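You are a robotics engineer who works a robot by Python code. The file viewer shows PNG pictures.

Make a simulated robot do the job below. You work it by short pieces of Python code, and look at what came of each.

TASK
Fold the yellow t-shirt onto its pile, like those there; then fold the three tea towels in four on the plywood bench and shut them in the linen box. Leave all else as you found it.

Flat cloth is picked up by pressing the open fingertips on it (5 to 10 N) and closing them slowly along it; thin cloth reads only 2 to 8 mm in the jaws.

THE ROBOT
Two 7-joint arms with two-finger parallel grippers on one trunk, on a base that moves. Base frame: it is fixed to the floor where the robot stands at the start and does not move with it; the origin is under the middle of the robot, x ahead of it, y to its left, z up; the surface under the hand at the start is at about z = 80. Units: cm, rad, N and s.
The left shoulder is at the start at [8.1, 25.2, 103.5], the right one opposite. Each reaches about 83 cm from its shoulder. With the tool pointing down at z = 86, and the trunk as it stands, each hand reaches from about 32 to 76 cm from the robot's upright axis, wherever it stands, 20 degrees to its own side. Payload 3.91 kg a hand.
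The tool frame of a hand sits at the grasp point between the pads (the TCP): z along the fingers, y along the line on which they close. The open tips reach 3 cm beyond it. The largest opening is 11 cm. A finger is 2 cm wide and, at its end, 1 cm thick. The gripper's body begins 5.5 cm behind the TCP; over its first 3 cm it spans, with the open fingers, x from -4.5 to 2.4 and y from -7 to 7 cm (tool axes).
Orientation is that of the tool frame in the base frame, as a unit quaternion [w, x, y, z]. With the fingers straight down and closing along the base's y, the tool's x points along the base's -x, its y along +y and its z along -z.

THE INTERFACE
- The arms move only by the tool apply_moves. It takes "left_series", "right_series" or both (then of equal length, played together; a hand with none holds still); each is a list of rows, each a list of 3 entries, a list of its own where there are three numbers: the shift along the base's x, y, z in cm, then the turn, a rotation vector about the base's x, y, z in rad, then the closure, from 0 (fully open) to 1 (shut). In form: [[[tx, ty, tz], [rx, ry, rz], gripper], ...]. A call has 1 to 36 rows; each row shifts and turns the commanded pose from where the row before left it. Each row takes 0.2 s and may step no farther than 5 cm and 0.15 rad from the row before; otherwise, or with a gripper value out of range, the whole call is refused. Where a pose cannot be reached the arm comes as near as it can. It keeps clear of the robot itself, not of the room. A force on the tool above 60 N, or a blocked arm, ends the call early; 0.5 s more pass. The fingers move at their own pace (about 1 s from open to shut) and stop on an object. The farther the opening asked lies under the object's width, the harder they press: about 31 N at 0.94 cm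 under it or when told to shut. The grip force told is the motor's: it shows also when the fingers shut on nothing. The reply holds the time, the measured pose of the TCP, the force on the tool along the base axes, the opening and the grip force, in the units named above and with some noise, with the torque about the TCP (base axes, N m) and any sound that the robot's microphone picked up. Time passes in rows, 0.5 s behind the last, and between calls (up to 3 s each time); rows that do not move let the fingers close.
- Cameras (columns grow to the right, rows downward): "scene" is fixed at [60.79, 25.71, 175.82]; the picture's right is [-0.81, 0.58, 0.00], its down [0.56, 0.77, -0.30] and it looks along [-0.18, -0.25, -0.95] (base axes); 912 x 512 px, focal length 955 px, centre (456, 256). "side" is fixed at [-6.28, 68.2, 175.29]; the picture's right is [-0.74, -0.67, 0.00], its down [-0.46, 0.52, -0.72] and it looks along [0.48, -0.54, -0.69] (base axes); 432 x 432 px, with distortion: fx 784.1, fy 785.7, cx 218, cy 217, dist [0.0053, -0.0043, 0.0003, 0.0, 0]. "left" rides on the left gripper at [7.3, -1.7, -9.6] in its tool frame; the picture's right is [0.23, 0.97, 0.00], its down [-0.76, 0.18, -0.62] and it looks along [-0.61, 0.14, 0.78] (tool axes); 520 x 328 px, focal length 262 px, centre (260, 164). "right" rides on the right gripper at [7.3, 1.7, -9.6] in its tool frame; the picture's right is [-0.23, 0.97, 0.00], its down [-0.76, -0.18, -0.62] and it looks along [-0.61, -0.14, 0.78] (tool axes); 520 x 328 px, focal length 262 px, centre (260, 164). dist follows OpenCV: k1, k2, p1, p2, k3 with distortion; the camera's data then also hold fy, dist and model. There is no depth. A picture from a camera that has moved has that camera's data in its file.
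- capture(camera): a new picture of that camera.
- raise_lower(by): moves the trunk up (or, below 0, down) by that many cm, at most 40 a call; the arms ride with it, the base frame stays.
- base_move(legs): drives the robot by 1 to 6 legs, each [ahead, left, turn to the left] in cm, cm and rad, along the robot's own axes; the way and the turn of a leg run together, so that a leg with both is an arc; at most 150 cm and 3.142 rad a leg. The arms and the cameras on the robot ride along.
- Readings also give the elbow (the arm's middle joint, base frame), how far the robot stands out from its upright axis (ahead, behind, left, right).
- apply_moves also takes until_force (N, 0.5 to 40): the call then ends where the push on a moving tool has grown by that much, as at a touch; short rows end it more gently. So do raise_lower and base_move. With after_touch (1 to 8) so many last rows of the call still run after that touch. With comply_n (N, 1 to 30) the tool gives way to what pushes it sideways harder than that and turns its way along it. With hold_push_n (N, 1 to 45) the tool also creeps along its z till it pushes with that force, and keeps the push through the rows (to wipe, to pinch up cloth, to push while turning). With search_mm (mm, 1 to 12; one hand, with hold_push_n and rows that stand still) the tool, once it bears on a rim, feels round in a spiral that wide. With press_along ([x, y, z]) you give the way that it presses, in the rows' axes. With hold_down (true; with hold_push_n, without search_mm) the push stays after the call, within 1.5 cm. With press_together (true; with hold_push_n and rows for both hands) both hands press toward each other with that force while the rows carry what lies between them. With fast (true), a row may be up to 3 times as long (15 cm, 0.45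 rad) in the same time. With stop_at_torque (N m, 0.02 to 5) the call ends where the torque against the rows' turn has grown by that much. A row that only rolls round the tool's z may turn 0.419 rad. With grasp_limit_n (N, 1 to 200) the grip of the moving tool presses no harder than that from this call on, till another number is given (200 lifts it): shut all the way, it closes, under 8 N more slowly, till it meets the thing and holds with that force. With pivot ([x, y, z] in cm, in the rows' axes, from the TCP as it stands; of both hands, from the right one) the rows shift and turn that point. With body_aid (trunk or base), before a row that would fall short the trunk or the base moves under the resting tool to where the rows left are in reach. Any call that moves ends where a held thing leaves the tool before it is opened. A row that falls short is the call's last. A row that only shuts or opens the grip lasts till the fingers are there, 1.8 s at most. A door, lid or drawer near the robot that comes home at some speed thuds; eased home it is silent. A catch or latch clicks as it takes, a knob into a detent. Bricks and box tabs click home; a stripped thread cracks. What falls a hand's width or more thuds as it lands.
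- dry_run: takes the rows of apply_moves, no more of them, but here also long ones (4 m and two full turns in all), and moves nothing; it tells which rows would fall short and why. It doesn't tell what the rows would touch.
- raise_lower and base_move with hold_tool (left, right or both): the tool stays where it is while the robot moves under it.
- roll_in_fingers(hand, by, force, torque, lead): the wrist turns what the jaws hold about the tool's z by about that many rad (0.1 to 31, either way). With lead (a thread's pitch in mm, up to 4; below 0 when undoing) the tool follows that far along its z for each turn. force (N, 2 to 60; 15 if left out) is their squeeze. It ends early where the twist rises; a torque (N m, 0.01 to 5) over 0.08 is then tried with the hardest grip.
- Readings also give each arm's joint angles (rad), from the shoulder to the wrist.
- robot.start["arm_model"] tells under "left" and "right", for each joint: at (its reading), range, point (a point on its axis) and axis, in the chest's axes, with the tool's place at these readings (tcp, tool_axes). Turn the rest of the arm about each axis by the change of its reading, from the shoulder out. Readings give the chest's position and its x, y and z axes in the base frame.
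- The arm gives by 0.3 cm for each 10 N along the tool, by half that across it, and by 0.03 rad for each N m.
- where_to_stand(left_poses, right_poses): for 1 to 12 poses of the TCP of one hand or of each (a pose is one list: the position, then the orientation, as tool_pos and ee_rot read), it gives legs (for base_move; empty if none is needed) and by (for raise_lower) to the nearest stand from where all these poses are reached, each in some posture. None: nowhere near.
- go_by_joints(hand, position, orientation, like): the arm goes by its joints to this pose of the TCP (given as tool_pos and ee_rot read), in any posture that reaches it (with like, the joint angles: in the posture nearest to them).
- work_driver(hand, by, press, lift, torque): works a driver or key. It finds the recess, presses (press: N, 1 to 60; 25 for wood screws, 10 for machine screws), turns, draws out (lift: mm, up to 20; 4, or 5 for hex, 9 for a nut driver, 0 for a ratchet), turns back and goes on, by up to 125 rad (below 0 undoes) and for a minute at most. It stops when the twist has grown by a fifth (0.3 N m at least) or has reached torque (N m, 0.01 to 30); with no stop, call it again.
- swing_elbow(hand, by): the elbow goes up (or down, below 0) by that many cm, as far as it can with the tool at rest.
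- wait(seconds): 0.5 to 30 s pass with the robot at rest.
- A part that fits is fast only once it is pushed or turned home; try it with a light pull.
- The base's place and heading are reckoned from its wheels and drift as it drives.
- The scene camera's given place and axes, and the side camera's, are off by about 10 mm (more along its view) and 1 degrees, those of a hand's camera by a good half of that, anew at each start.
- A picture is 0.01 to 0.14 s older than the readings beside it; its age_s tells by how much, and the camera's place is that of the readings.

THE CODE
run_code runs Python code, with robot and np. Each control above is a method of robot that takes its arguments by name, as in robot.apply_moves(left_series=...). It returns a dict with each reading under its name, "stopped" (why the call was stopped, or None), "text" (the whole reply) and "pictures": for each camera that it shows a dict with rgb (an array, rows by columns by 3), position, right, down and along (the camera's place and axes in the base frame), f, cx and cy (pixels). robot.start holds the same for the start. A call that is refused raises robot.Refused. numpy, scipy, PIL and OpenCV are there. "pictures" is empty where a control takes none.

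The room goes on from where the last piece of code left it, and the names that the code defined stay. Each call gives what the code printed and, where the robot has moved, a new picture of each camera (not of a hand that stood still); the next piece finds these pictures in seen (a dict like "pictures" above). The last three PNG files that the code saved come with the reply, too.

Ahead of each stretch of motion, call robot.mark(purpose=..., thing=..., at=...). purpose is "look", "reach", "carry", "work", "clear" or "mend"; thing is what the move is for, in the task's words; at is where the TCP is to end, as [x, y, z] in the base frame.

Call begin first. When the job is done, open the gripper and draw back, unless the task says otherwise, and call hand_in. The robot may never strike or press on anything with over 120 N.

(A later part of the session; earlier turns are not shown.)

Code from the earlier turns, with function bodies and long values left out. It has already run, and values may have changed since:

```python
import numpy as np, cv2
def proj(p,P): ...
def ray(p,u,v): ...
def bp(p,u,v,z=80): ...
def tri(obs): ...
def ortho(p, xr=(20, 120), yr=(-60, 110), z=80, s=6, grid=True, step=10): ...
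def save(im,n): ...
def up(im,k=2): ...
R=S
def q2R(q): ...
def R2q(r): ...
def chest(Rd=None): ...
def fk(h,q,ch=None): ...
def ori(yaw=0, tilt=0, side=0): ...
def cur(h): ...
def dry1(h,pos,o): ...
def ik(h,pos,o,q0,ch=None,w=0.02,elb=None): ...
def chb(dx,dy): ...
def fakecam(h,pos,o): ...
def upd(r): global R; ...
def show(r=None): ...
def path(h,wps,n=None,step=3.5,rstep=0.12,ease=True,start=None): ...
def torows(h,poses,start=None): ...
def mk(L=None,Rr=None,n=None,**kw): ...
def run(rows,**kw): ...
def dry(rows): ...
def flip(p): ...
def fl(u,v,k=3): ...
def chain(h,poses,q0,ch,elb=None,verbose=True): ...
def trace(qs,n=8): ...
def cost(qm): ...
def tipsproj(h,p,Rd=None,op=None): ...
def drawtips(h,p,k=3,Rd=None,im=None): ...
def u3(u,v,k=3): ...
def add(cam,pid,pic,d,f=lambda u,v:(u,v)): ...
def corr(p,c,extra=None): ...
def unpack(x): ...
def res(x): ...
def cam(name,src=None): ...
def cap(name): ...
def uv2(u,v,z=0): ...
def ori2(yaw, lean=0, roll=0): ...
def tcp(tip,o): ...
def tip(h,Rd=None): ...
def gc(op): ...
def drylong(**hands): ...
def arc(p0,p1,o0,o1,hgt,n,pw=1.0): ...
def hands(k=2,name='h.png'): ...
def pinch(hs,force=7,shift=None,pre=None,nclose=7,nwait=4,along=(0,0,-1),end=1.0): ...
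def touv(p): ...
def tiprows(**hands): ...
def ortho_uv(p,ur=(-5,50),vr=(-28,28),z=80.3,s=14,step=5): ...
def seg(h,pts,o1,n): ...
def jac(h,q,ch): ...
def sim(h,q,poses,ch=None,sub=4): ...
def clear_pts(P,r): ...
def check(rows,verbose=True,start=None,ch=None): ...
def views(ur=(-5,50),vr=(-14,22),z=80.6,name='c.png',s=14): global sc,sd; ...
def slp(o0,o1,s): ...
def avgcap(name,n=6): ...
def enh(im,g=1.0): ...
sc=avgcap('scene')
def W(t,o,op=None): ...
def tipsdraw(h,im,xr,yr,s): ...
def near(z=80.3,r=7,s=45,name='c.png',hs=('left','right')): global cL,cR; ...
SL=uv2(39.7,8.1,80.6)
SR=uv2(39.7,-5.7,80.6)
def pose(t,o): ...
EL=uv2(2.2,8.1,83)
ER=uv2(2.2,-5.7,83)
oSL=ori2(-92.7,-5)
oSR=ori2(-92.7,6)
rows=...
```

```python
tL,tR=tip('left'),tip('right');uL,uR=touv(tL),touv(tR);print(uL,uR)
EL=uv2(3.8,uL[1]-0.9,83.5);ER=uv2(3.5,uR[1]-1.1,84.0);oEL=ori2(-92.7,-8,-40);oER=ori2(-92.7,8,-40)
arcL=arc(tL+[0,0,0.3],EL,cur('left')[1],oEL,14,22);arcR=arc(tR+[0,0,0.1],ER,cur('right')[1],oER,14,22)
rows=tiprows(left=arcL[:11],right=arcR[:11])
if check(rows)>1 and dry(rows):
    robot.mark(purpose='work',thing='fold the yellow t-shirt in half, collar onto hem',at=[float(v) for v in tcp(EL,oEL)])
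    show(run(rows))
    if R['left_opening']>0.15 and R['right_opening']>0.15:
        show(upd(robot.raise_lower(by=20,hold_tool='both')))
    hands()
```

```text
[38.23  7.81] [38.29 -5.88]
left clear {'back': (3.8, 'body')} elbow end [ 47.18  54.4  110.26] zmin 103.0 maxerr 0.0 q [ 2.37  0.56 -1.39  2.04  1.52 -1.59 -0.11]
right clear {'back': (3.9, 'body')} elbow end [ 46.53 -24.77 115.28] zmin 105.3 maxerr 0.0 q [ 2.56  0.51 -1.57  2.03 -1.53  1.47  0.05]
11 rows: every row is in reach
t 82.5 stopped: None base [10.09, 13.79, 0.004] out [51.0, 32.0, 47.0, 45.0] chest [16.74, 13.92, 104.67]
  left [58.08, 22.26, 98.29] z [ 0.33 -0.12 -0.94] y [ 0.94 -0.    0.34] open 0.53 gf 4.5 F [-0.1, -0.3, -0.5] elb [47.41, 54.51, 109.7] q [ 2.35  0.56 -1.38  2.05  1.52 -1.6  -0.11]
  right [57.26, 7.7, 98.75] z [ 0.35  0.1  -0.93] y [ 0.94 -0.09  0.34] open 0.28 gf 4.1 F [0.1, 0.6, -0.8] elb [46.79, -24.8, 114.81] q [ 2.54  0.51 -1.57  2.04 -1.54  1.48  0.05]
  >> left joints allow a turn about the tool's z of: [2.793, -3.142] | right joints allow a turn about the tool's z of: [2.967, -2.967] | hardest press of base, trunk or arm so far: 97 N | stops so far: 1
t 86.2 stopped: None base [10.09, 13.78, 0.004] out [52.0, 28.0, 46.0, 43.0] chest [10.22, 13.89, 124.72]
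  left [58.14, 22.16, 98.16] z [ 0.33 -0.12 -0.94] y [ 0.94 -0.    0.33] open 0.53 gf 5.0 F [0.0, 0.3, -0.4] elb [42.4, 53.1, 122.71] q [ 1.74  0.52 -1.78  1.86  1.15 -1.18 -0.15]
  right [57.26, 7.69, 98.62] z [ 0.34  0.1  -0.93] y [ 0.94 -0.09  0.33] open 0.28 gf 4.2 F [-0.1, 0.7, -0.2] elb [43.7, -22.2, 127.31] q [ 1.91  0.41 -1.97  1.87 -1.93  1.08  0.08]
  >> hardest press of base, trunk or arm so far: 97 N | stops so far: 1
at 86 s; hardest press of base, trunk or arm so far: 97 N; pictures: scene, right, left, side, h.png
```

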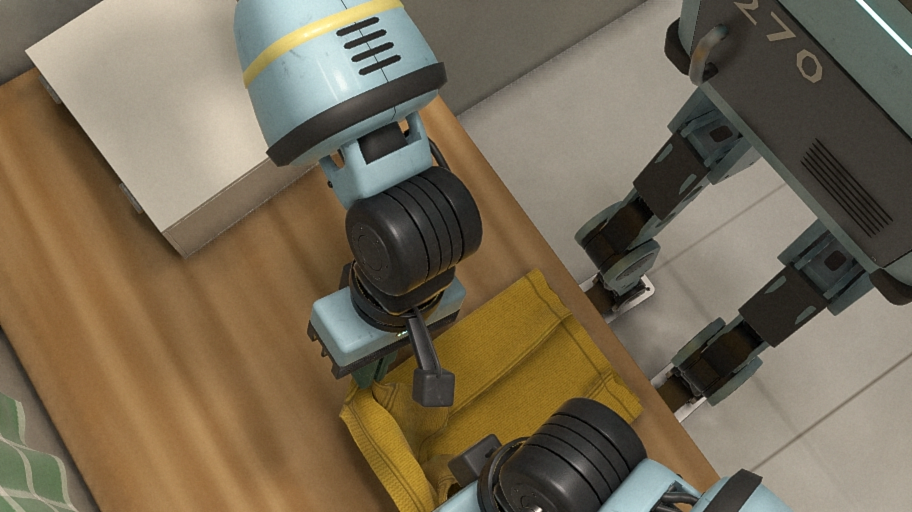

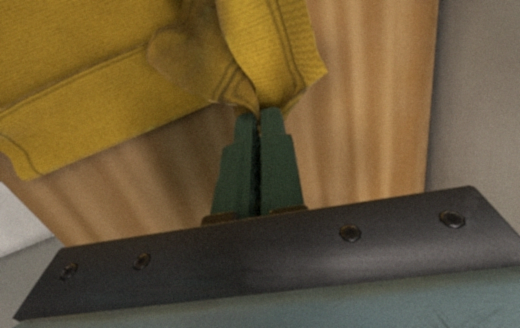

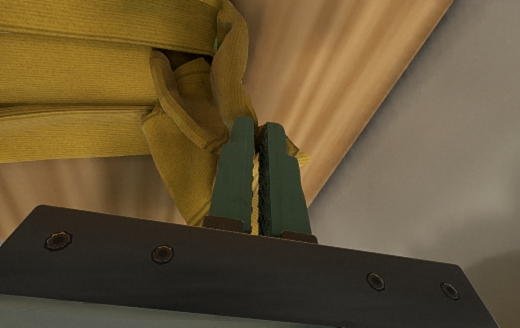

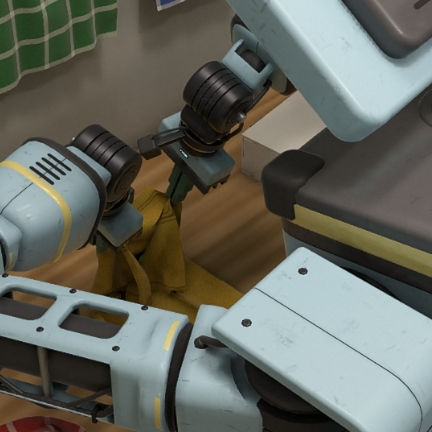

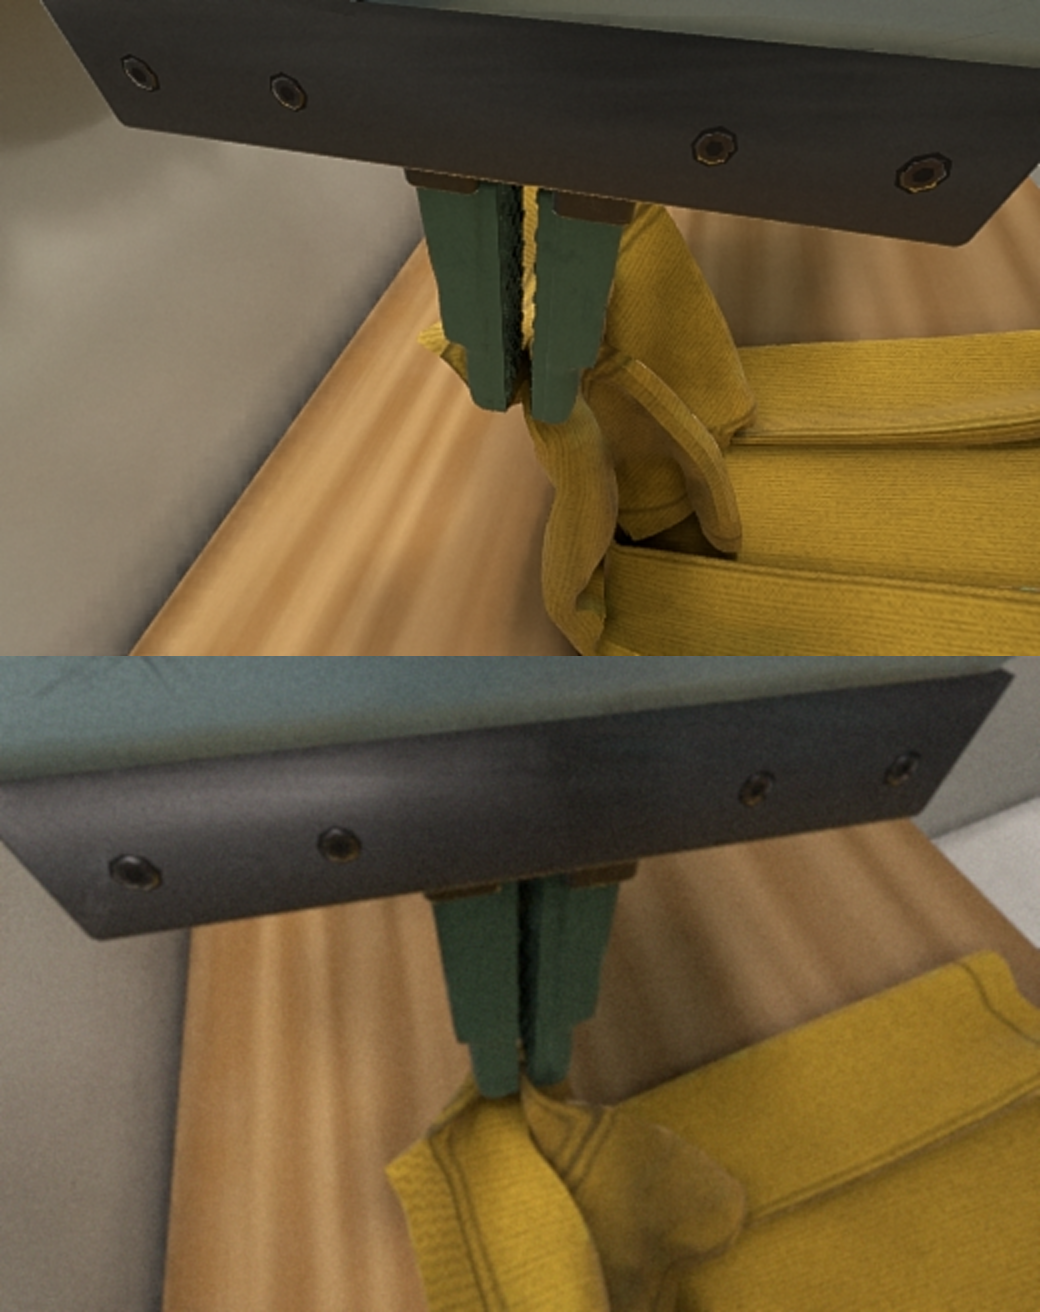

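```python
for ro in(58,52,46,40):
    oEL=ori2(-92.7,-8,-ro);oER=ori2(-92.7,8,-ro)
    rows=tiprows(left=seg('left',[uv2(13,7.2,93.8),uv2(7,7.1,89.5),uv2(3.8,7.0,84.6)],oEL,12),right=seg('right',[uv2(12.8,-6.5,94.2),uv2(6.8,-6.6,90),uv2(3.5,-6.7,85)],oER,12))
    if check(rows)>1 and dry(rows):
        show(run(rows));hands();views(vr=(-18,18),ur=(-8,40),z=81.5);break
```

```text
left clear {'bench': (4.1, 'body')} elbow end [ 38.92  49.04 106.99] zmin 107.0 maxerr 0.0 q [ 1.26  0.37 -2.29  2.23 -0.28 -1.82  0.67]
right clear {'bench': (5.1, 'body')} elbow end [ 43.64  -4.64 115.08] zmin 115.1 maxerr 0.4 q [ 1.57 -0.15 -2.55  2.18 -2.84  1.93  1.3 ]
12 rows: every row is in reach
t 89.8 stopped: None base [10.09, 13.79, 0.004] out [40.0, 28.0, 44.0, 31.0] chest [10.19, 13.9, 124.73]
  left [39.3, 22.54, 86.38] z [ 0.85 -0.11 -0.52] y [0.53 0.1  0.84] open 0.5 gf 3.4 F [0.2, 0.2, -0.1] elb [36.69, 50.9, 105.11] q [ 1.17  0.43 -2.18  2.24 -0.36 -1.79  0.56]
  right [38.41, 8.45, 86.69] z [ 0.85  0.03 -0.52] y [ 0.52 -0.14  0.84] open 0.19 gf 31.1 F [0.2, -0.2, -0.5] elb [43.6, -5.11, 114.81] q [ 1.55 -0.14 -2.55  2.18 -2.86  1.94  1.28]
  >> left joints allow a turn about the tool's z of: [4.014, -3.142] | right joints allow a turn about the tool's z of: [1.745, -4.189] | hardest press of base, trunk or arm so far: 97 N | stops so far: 1
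at 90 s; hardest press of base, trunk or arm so far: 97 N; pictures: scene, right, left, side, h.png, c.png
```

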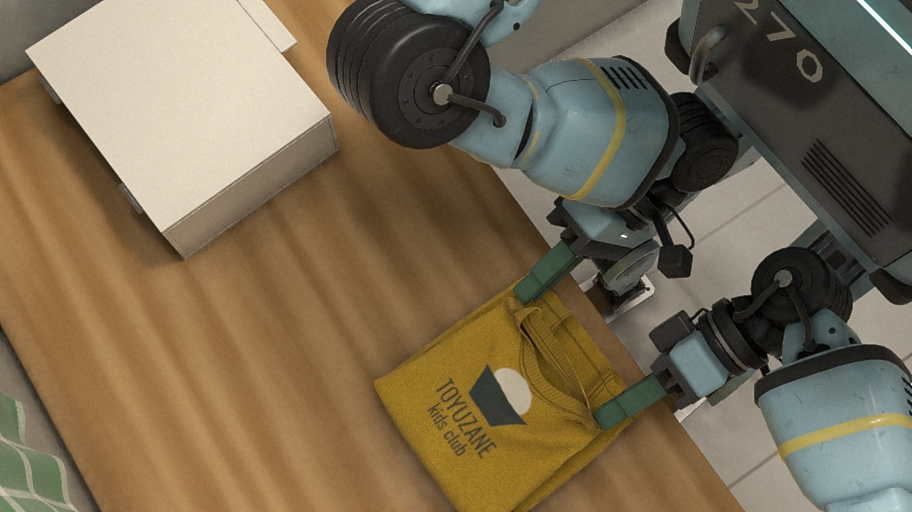

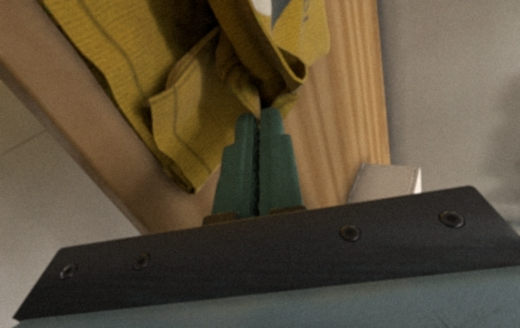

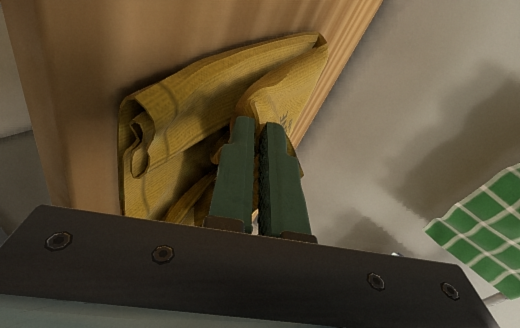

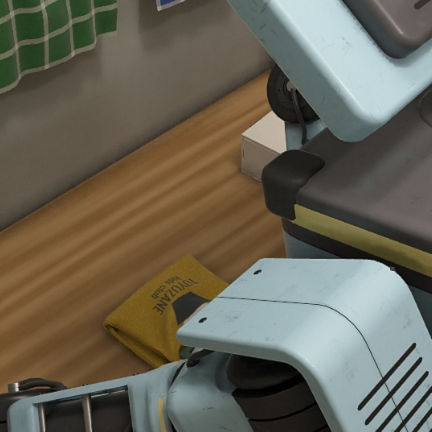

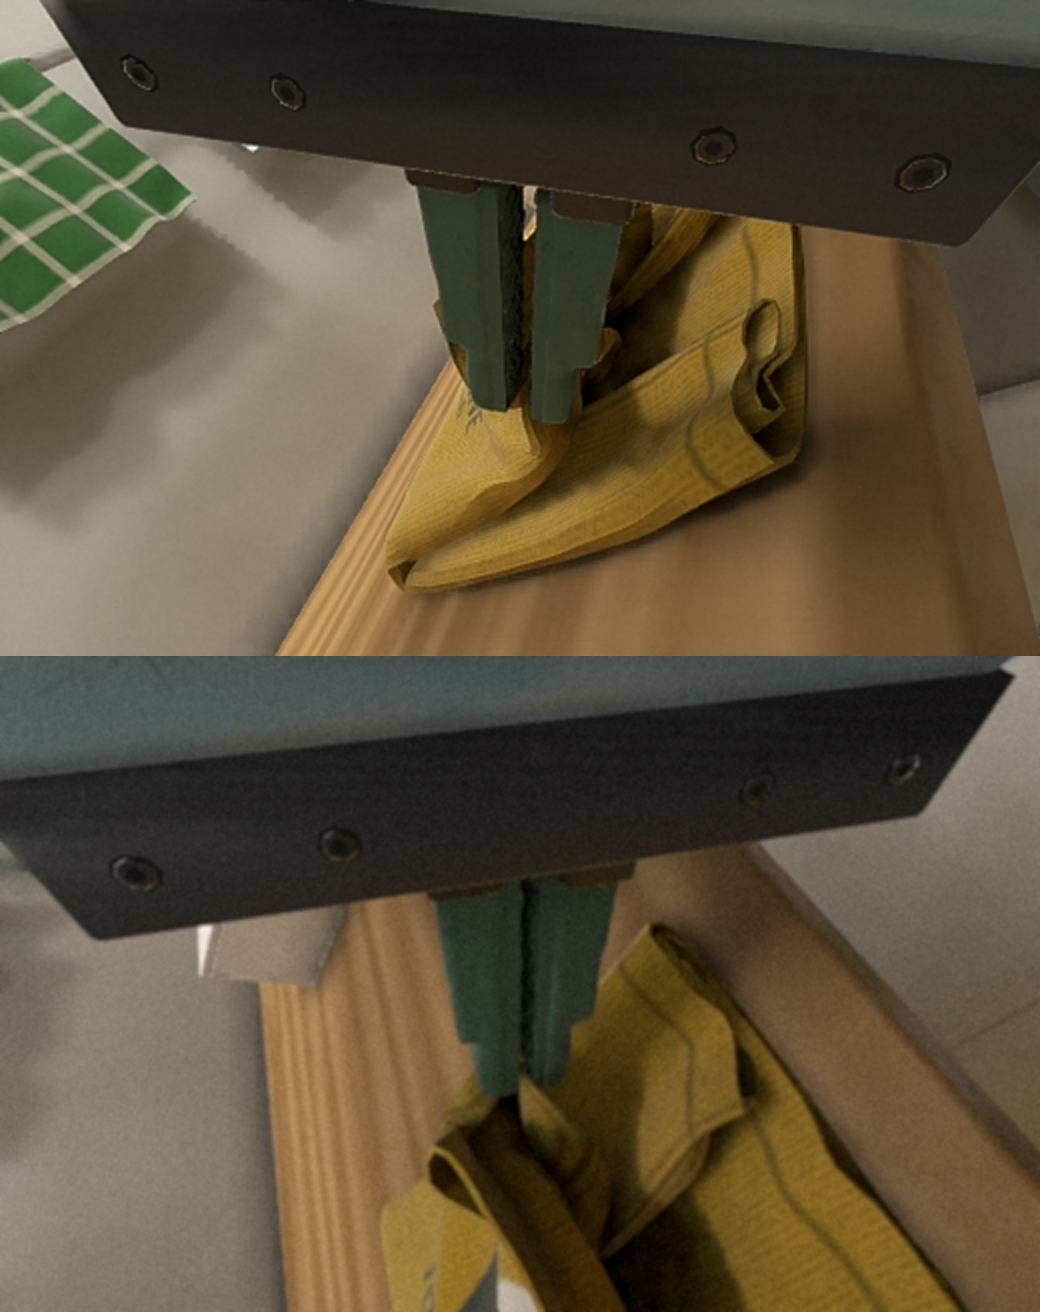

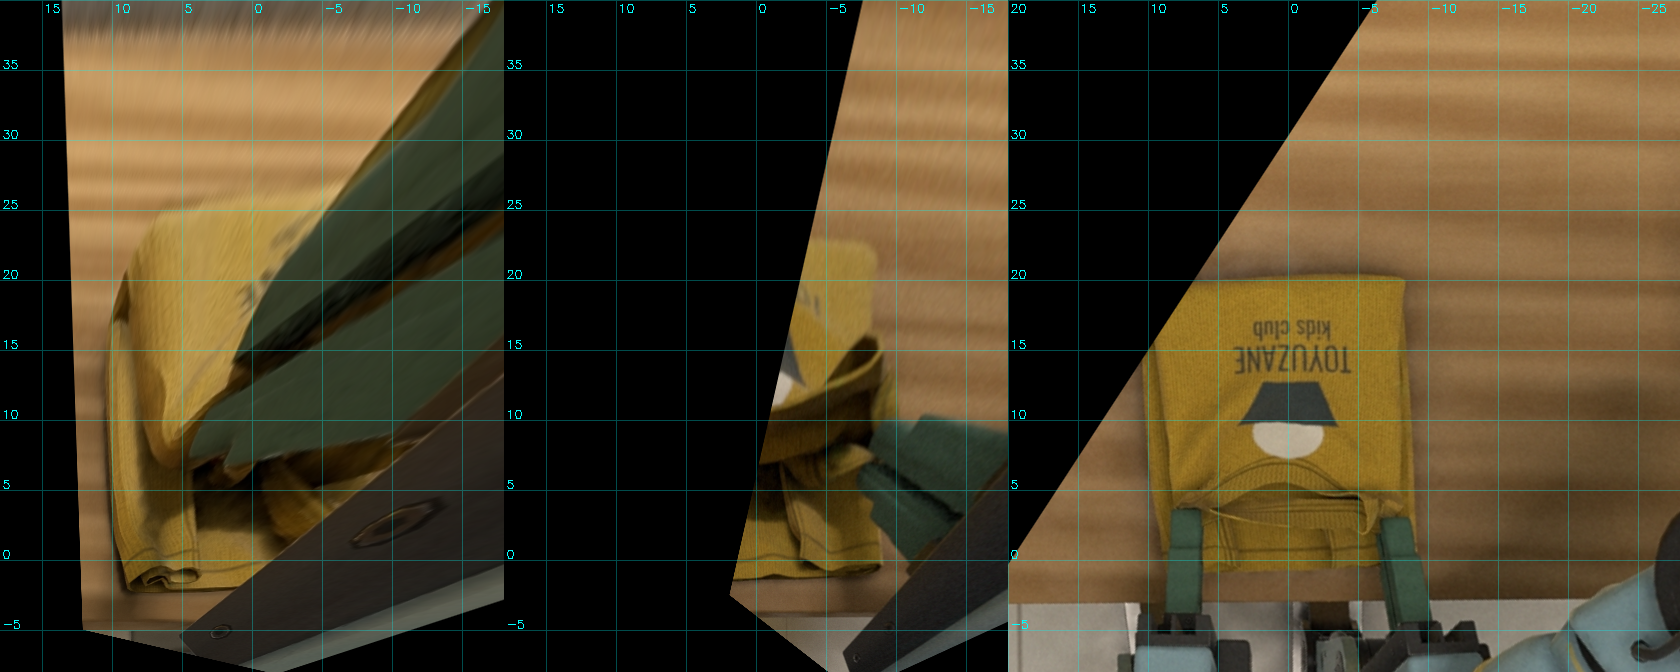

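```python
tl,tr=tip('left'),tip('right');ol,orr=cur('left')[1],cur('right')[1]
d0=np.array([0.0,0.5,-0.6])
def rel(t,o,oe,end):
    ws=[(t+d0*0.5,o,1),(t+d0,o,1),(t+d0,o,gc(2)),(t+d0+[-0.3,0,0.3],o,gc(4)),(t+d0+[-1.3,0,1.2],slp(o,oe,0.04),gc(4)),(t+d0+[-2.6,0,3],slp(o,oe,0.14),gc(4))]
    p=ws[-1][0]
    for i in range(1,8):
        s=i/7;ws.append((np.array([p[0]+(end[0]-p[0])*s**2,p[1]+(end[1]-p[1])*s,p[2]+(end[2]-p[2])*(1-(1-s)**1.5)]),slp(o,oe,0.14+0.86*s),gc(4)))
    return ws
Ls=rel(tl,ol,ori2(-92.7,0,-12),[44,24,93]);Rs=rel(tr,orr,ori2(-92.7,8,-12),[42,-2,95])
rows=tiprows(left=Ls,right=Rs)
if check(rows)>1 and dry(rows):
    robot.mark(purpose='clear',thing='the yellow t-shirt',at=[float(v) for v in tcp(*Ls[-1][:2])])
    show(run(rows));hands();views(vr=(-18,18),ur=(-8,40),z=81.8)
```

```text
left clear {'bench': (3.8, 'body')} elbow end [ 40.02  55.06 115.21] zmin 105.0 maxerr 0.0 q [ 1.46  0.59 -1.6   2.27  1.03 -1.59  0.06]
right clear {'bench': (4.8, 'body')} elbow end [ 38.52 -26.22 138.49] zmin 114.6 maxerr 5.7 q [ 2.35  0.52 -2.55  2.46 -2.11  0.73  0.52]
13 rows: right hand would fall short: row 9, 10, 11, 12 (row 9: joint 4 at its end (1 is at the shoulder); short by 1.6 cm and 0.07 rad; another posture of the arm reaches the last pose; with body_aid the robot looks for a place from which the rows are in reach)
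at 90 s; hardest press of base, trunk or arm so far: 97 N; pictures: scene, side
```

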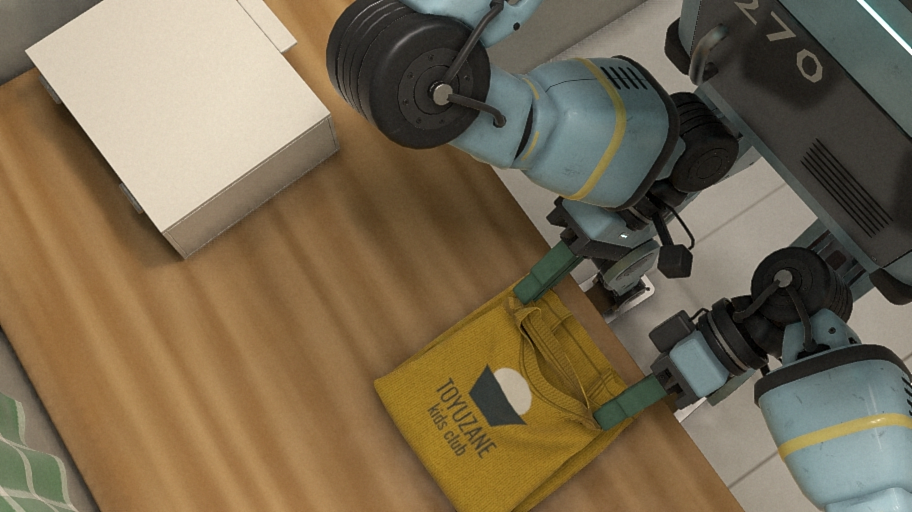

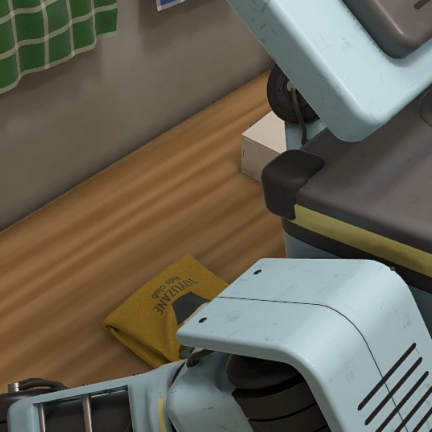

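```python
def rel(t,o,oe,end):
    ws=[(t+d0*0.5,o,1),(t+d0,o,1),(t+d0,o,gc(2)),(t+d0+[-0.3,0,0.3],o,gc(4)),(t+d0+[-1.3,0,1.2],slp(o,oe,0.08),gc(4)),(t+d0+[-2.4,0,2.8],slp(o,oe,0.2),gc(4))]
    p=ws[-1][0]
    for i in range(1,9):
        s=i/8;ws.append((np.array([p[0]+(end[0]-p[0])*s**1.4,p[1]+(end[1]-p[1])*s,p[2]+(end[2]-p[2])*(1-(1-s)**1.5)]),slp(o,oe,0.2+0.8*s),gc(4)))
    return ws
Ls=rel(tl,ol,ori2(-92.7,0,0),[48,25,90]);Rs=rel(tr,orr,ori2(-92.7,0,0),[45,-4,92])
rows=tiprows(left=Ls,right=Rs)
if check(rows)>1 and dry(rows):
    robot.mark(purpose='clear',thing='the yellow t-shirt',at=[float(v) for v in tcp(*Ls[-1][:2])])
    show(run(rows));hands();views(vr=(-18,18),ur=(-8,40),z=81.8)
```

```text
left clear {'bench': (3.8, 'body')} elbow end [ 40.71  54.62 116.7 ] zmin 105.0 maxerr 0.0 q [ 1.52  0.57 -1.66  1.97  1.29 -1.44 -0.19]
right clear {'bench': (4.8, 'body')} elbow end [ 40.22 -25.72 135.42] zmin 114.6 maxerr 0.3 q [ 2.23  0.5  -2.48  2.17 -1.59  0.8  -0.03]
14 rows: every row is in reach
t 93.8 stopped: None base [10.09, 13.79, 0.004] out [44.0, 28.0, 47.0, 52.0] chest [10.17, 13.9, 124.73]
  left [47.98, 24.97, 92.94] z [-0.  0. -1.] y [ 1.   -0.05 -0.  ] open 4.0 gf 0.1 F [-0.3, -0.2, 0.2] elb [39.6, 54.59, 113.41] q [ 1.39  0.57 -1.51  1.97  1.22 -1.55 -0.23]
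  right [44.98, -4.07, 95.05] z [-0. -0. -1.] y [ 1.   -0.05 -0.  ] open 4.0 gf 0.0 F [-0.5, 0.0, -0.6] elb [39.31, -30.29, 129.1] q [ 2.01  0.68 -2.2   2.17 -1.69  1.07 -0.06]
  >> left joints allow a turn about the tool's z of: [2.793, -3.491] | right joints allow a turn about the tool's z of: [2.967, -2.967] | hardest press of base, trunk or arm so far: 97 N | stops so far: 1
at 94 s; hardest press of base, trunk or arm so far: 97 N; pictures: scene, right, left, side, h.png, c.png
```

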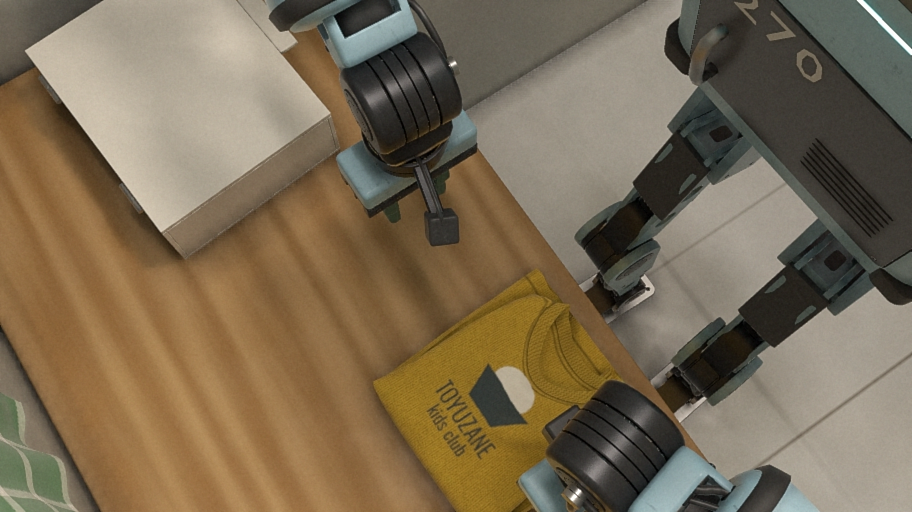

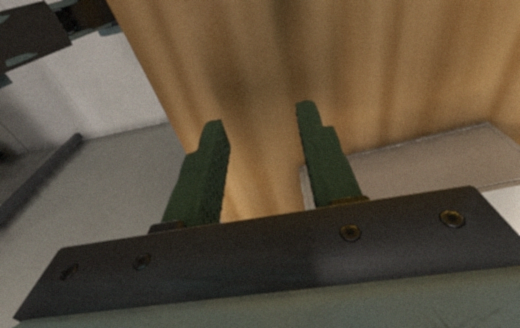

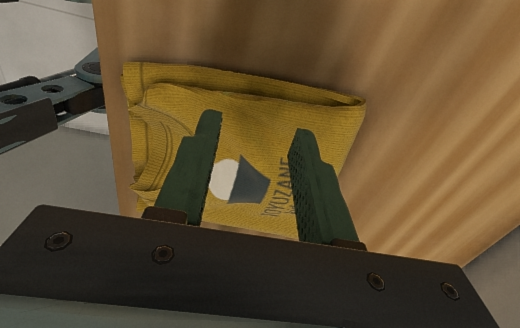

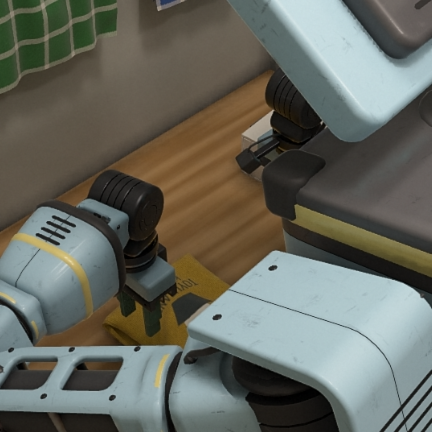

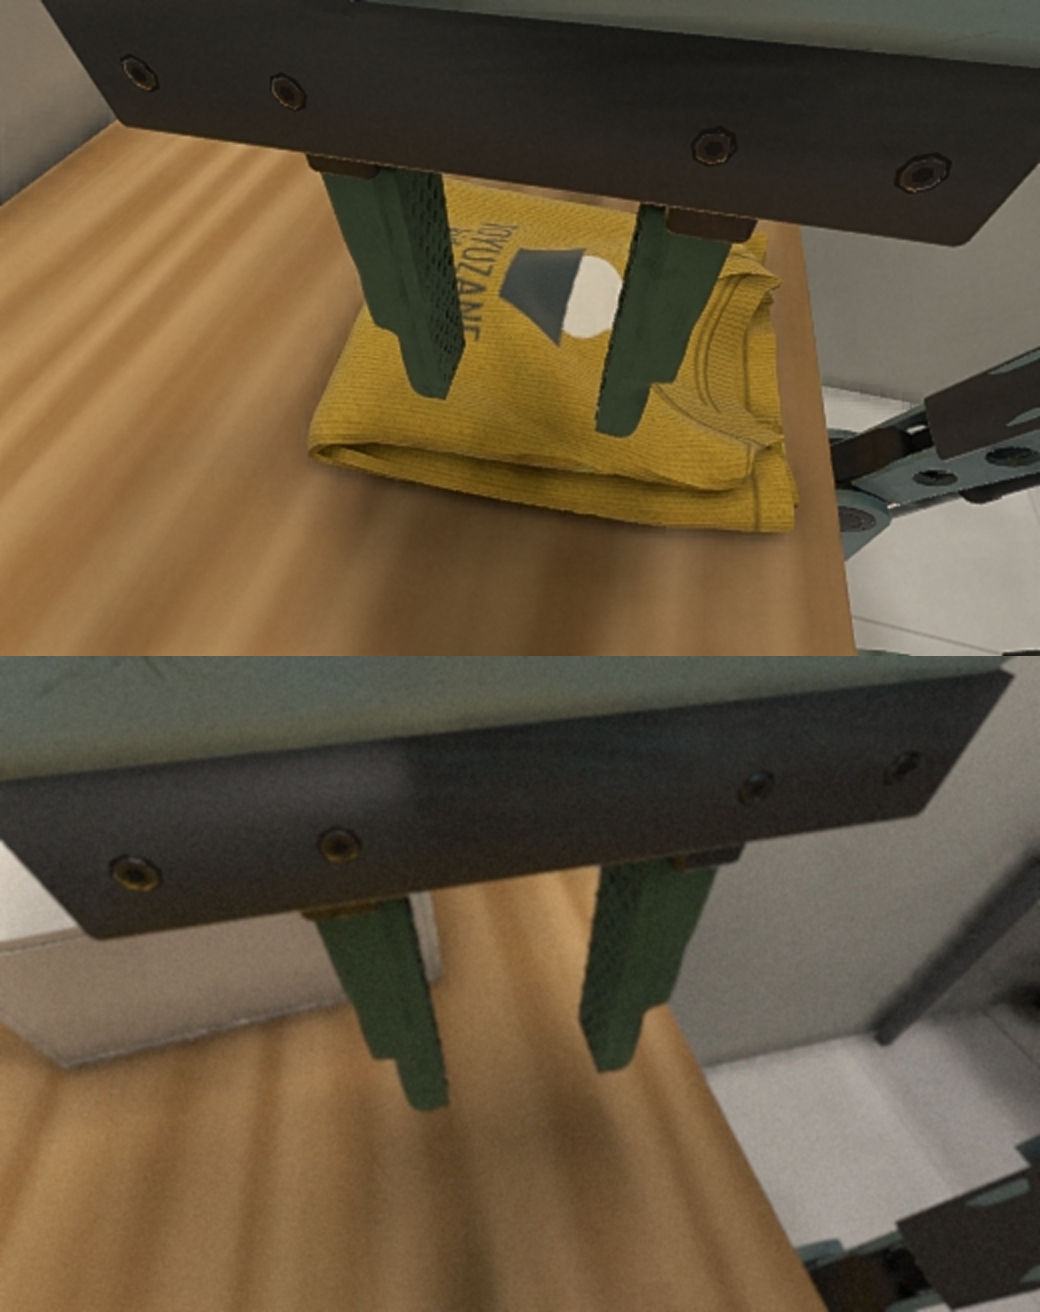

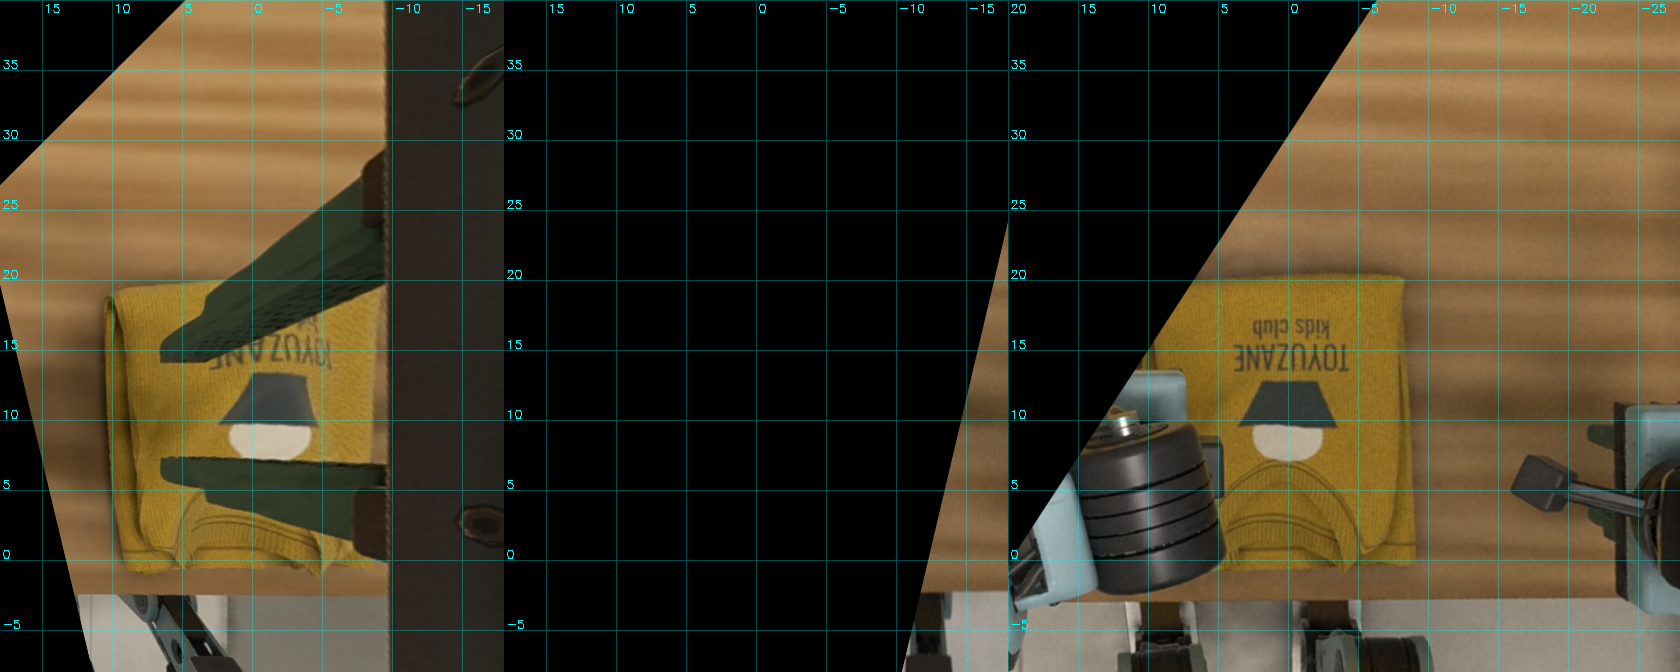

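```python
print('hips',[ (z,bp(sc,720,133,z),bp(sc,835,262,z)) for z in(60,70,80)])
print('chest low edge',[(z,bp(sc,703,85,z),bp(sc,895,280,z)) for z in(85,95,105)])
print('knees',[(z,bp(sc,580,237,z),bp(sc,675,360,z)) for z in(35,45)])
print(chest())
GP=uv2(17.2,0.9,81.0);oG=ori2(-92.7,0,3)
def dragpath(lean_end=-12,roll_end=-22):
    pts=[(GP+[0,0,0.0],-92.7,0,3),([60,14.8,82.8],-88,0,0),([66.5,17,83.5],-68,0,-3),([72,22.5,84],-42,-6,-6),([74.6,30,85],-16,-10,-10),([75,38,87.5],-4,lean_end,-14),([75,47,90],-2.7,lean_end,-18),([75.3,56,90],-2.7,lean_end,roll_end),([75.5,62.5,87.5],-2.7,lean_end,roll_end),([75.6,65,85.5],-2.7,lean_end,roll_end)]
    return [(np.array(p,float),ori2(y,l,r)) for p,y,l,r in pts]
for bx,by in[(0,0),(7,0),(7,3),(10,0)]:
    ch=(chest()[0]+[bx,by,0],chest()[1]);q=R['left_joint angles']
    ps=[(tcp(t,o),o) for t,o in dragpath()]
    out=sim('left',q,ps,ch);print(bx,by,[round(o[3],1) for o in out],out[-1][1],out[-1][0])
```

```text
hips [(60, array([ 0.45,  1.26, 60.  ]), array([ 0.44, 23.54, 60.  ])), (70, array([ 5.63,  3.37, 70.  ]), array([ 5.62, 23.73, 70.  ])), (80, array([10.81,  5.47, 80.  ]), array([10.8 , 23.92, 80.  ]))]
chest low edge [(85, array([11.19,  1.2 , 85.  ]), array([ 9.87, 28.88, 85.  ])), (95, array([16.62,  3.9 , 95.  ]), array([15.43, 28.53, 95.  ])), (105, array([ 22.04,   6.59, 105.  ]), array([ 21.  ,  28.18, 105.  ]))]
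knees [(35, array([16.84, -3.28, 35.  ]), array([17.39, 20.43, 35.  ])), (45, array([19.94, -1.22, 45.  ]), array([20.45, 20.8 , 45.  ]))]
(array([ 10.17,  13.9 , 124.73]), array([[ 0.98, -0.  ,  0.2 ],
       [ 0.  ,  1.  ,  0.  ],
       [-0.2 , -0.  ,  0.98]]))
0 0 [np.float64(0.0), np.float64(0.0), np.float64(0.0), np.float64(0.0), np.float64(0.0), np.float64(0.0), np.float64(0.0), np.float64(0.0), np.float64(0.0), np.float64(0.2)] [ 43.04  47.14 114.64] [ 1.45  0.33 -1.37  0.11  1.08 -1.   -0.09]
7 0 [np.float64(0.0), np.float64(0.0), np.float64(0.0), np.float64(0.0), np.float64(0.0), np.float64(0.0), np.float64(0.0), np.float64(0.0), np.float64(0.0), np.float64(0.0)] [ 41.64  61.45 113.92] [ 1.32  0.82 -1.36  1.08  0.91 -1.22  0.38]
7 3 [np.float64(0.0), np.float64(0.0), np.float64(0.0), np.float64(0.0), np.float64(0.0), np.float64(0.0), np.float64(0.0), np.float64(0.0), np.float64(0.0), np.float64(0.0)] [ 42.09  63.93 113.79] [ 1.32  0.8  -1.38  1.14  0.89 -1.26  0.45]
10 0 [np.float64(0.0), np.float64(0.0), np.float64(0.0), np.float64(0.0), np.float64(0.0), np.float64(0.0), np.float64(0.0), np.float64(0.0), np.float64(0.0), np.float64(0.0)] [ 42.13  63.78 114.05] [ 1.27  0.92 -1.34  1.25  0.89 -1.25  0.45]
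at 94 s; hardest press of base, trunk or arm so far: 97 N; pictures: none, as the robot has not moved
```

```python
robot.mark(purpose='reach',thing='the folded yellow t-shirt',at=[float(v) for v in tcp(GP,oG)])
show(upd(robot.base_move(legs=[[6,0,0]])))
rows=mk(L=[W(uv2(17.2,3,87.5),ori2(-92.7,0,2),4.4),W(GP+[0,0,3.3],oG,4.4)])
if check(rows)>1 and dry(rows):
    show(run(rows));near(z=82,r=10,s=35,hs=('left',))
```

```text
t 95.3 stopped: None base [16.46, 14.04, 0.005] out [44.0, 28.0, 47.0, 52.0] chest [16.15, 13.91, 124.71]
  left [53.93, 25.03, 92.94] z [ 0.  0. -1.] y [ 1.   -0.05  0.  ] open 4.0 gf 0.1 F [-0.4, 0.0, 0.0] elb [45.6, 54.68, 113.38] q [ 1.39  0.57 -1.51  1.97  1.22 -1.55 -0.23]
  right [50.92, -4.07, 94.99] z [-0.   -0.01 -1.  ] y [ 1.   -0.05 -0.  ] open 4.0 gf 0.0 F [-0.1, 0.2, -0.1] elb [45.31, -30.31, 129.01] q [ 2.01  0.68 -2.2   2.17 -1.69  1.07 -0.05]
  >> hardest press of base, trunk or arm so far: 97 N | stops so far: 1
left clear {} elbow end [ 47.74  44.89 110.05] zmin 110.0 maxerr 0.0 q [ 1.33  0.26 -1.56  1.63  1.18 -1.5  -0.24]
4 rows: every row is in reach
t 96.6 stopped: None base [16.49, 14.04, 0.005] out [45.0, 28.0, 37.0, 52.0] chest [16.27, 13.92, 124.72]
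  left [55.24, 15.48, 87.22] z [-0.06  0.01 -1.  ] y [ 1.   -0.05 -0.06] open 4.31 gf 0.1 F [-0.1, -0.2, 0.2] elb [47.71, 44.81, 109.79] q [ 1.32  0.26 -1.55  1.62  1.18 -1.51 -0.24]
  right [51.06, -4.05, 95.0] z [-0.   -0.01 -1.  ] y [ 1.   -0.05 -0.  ] open 4.0 gf 0.0 F [0.2, -0.1, -0.2] elb [45.31, -30.31, 129.01] q [ 2.01  0.68 -2.2   2.17 -1.69  1.07 -0.05]
  >> left joints allow a turn about the tool's z of: [2.793, -3.665] | hardest press of base, trunk or arm so far: 97 N | stops so far: 1
left tip [55.07 15.5  84.22]
at 97 s; hardest press of base, trunk or arm so far: 97 N; pictures: scene, right, left, side, h.png, c.png
```

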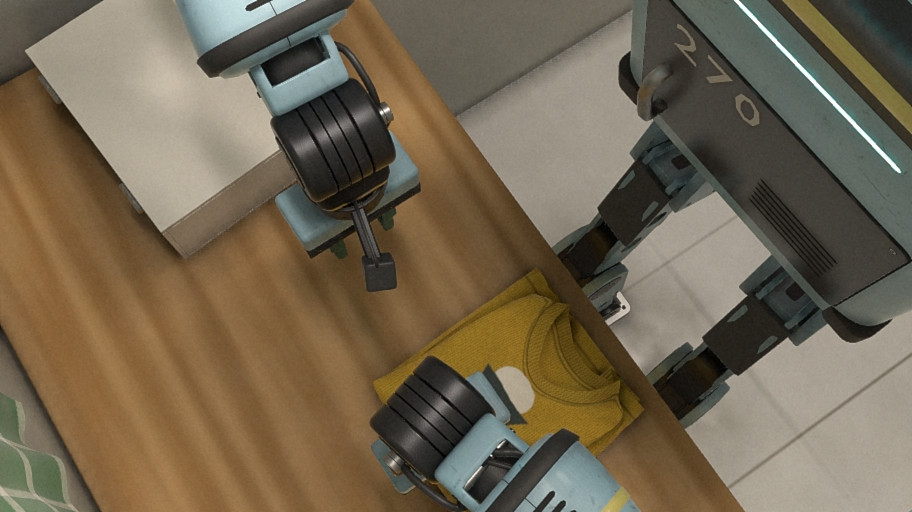

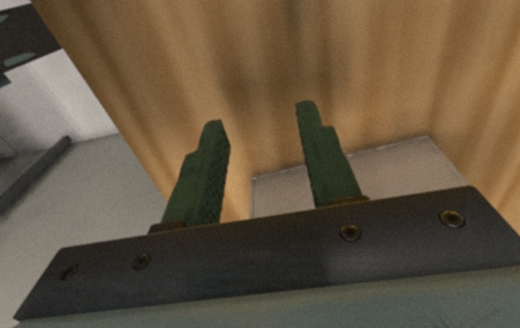

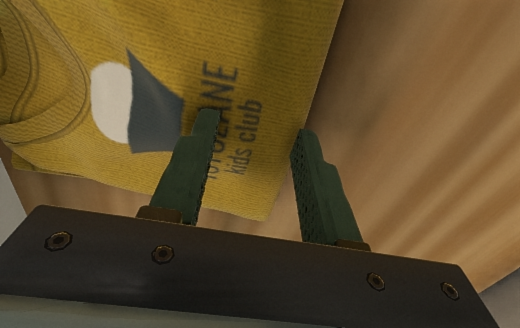

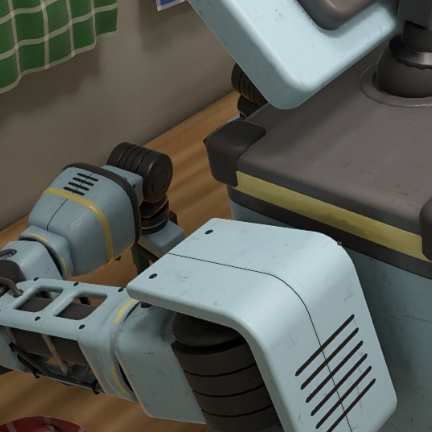

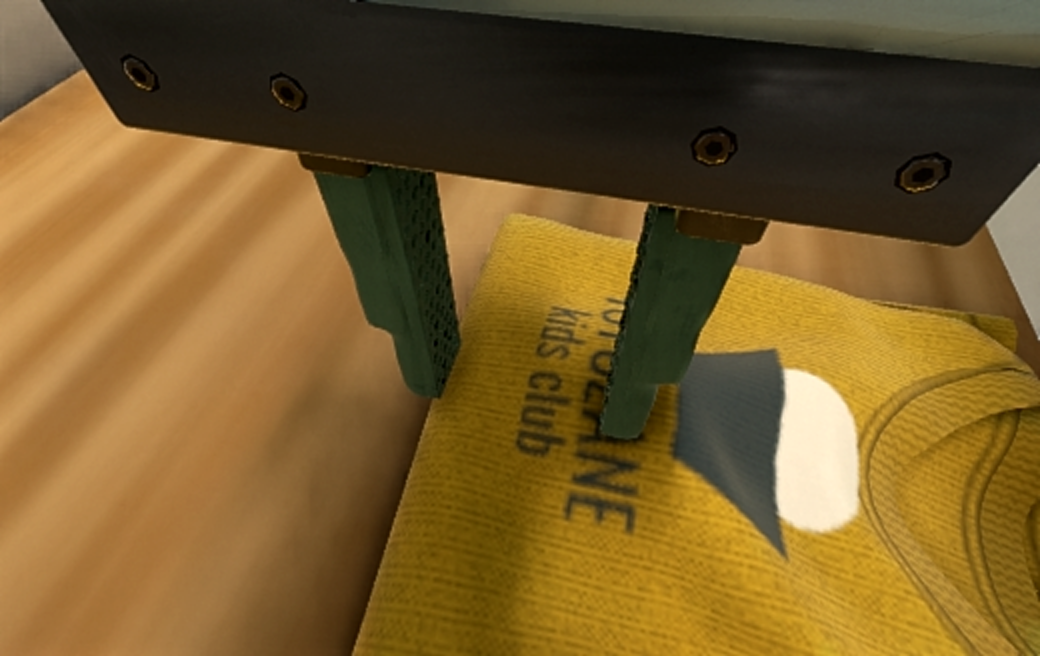

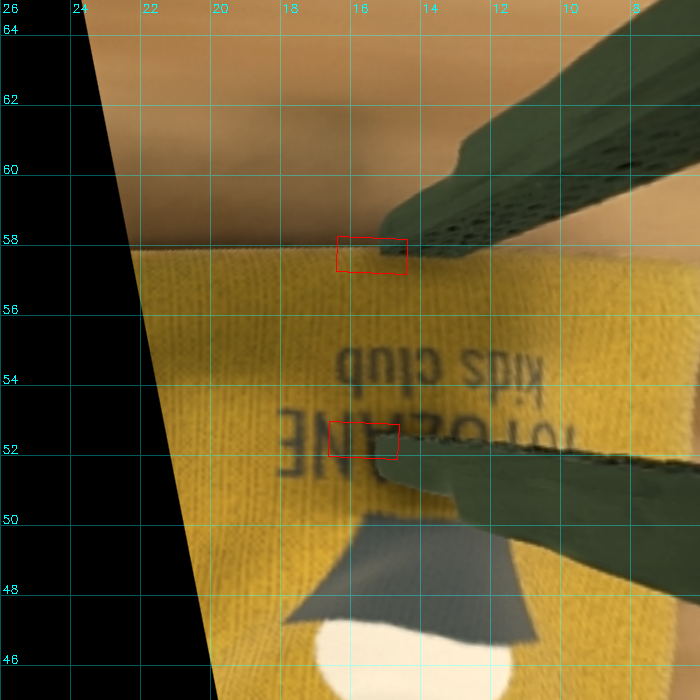

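```python
show(pinch(['left'],force=9,pre={'left':[0.1,0,-2.6]},shift={'left':[-0.5,0.02,0]},nclose=10,nwait=6))
near(z=81.5,r=10,s=35,hs=('left',))
```

```text
t 105.5 stopped: None base [16.49, 14.04, 0.005] out [45.0, 28.0, 36.0, 52.0] chest [16.24, 13.91, 124.72]
  left [54.97, 15.36, 83.57] z [-0.05 -0.   -1.  ] y [ 1.   -0.05 -0.05] open 0.84 gf 12.9 F [1.7, -0.7, 8.9] elb [46.9, 44.4, 107.99] q [ 1.26  0.25 -1.58  1.57  1.12 -1.45 -0.27]
  right [51.03, -4.07, 94.98] z [-0.   -0.01 -1.  ] y [ 1.   -0.05 -0.  ] open 4.0 gf 0.0 F [0.1, -0.3, -0.3] elb [45.31, -30.31, 129.01] q [ 2.01  0.68 -2.2   2.17 -1.69  1.07 -0.05]
  >> left joints allow a turn about the tool's z of: [2.793, -3.84] | hardest press of base, trunk or arm so far: 97 N | stops so far: 1
left tip [54.83 15.35 80.57]
at 106 s; hardest press of base, trunk or arm so far: 97 N; pictures: scene, left, side, h.png, c.png
```

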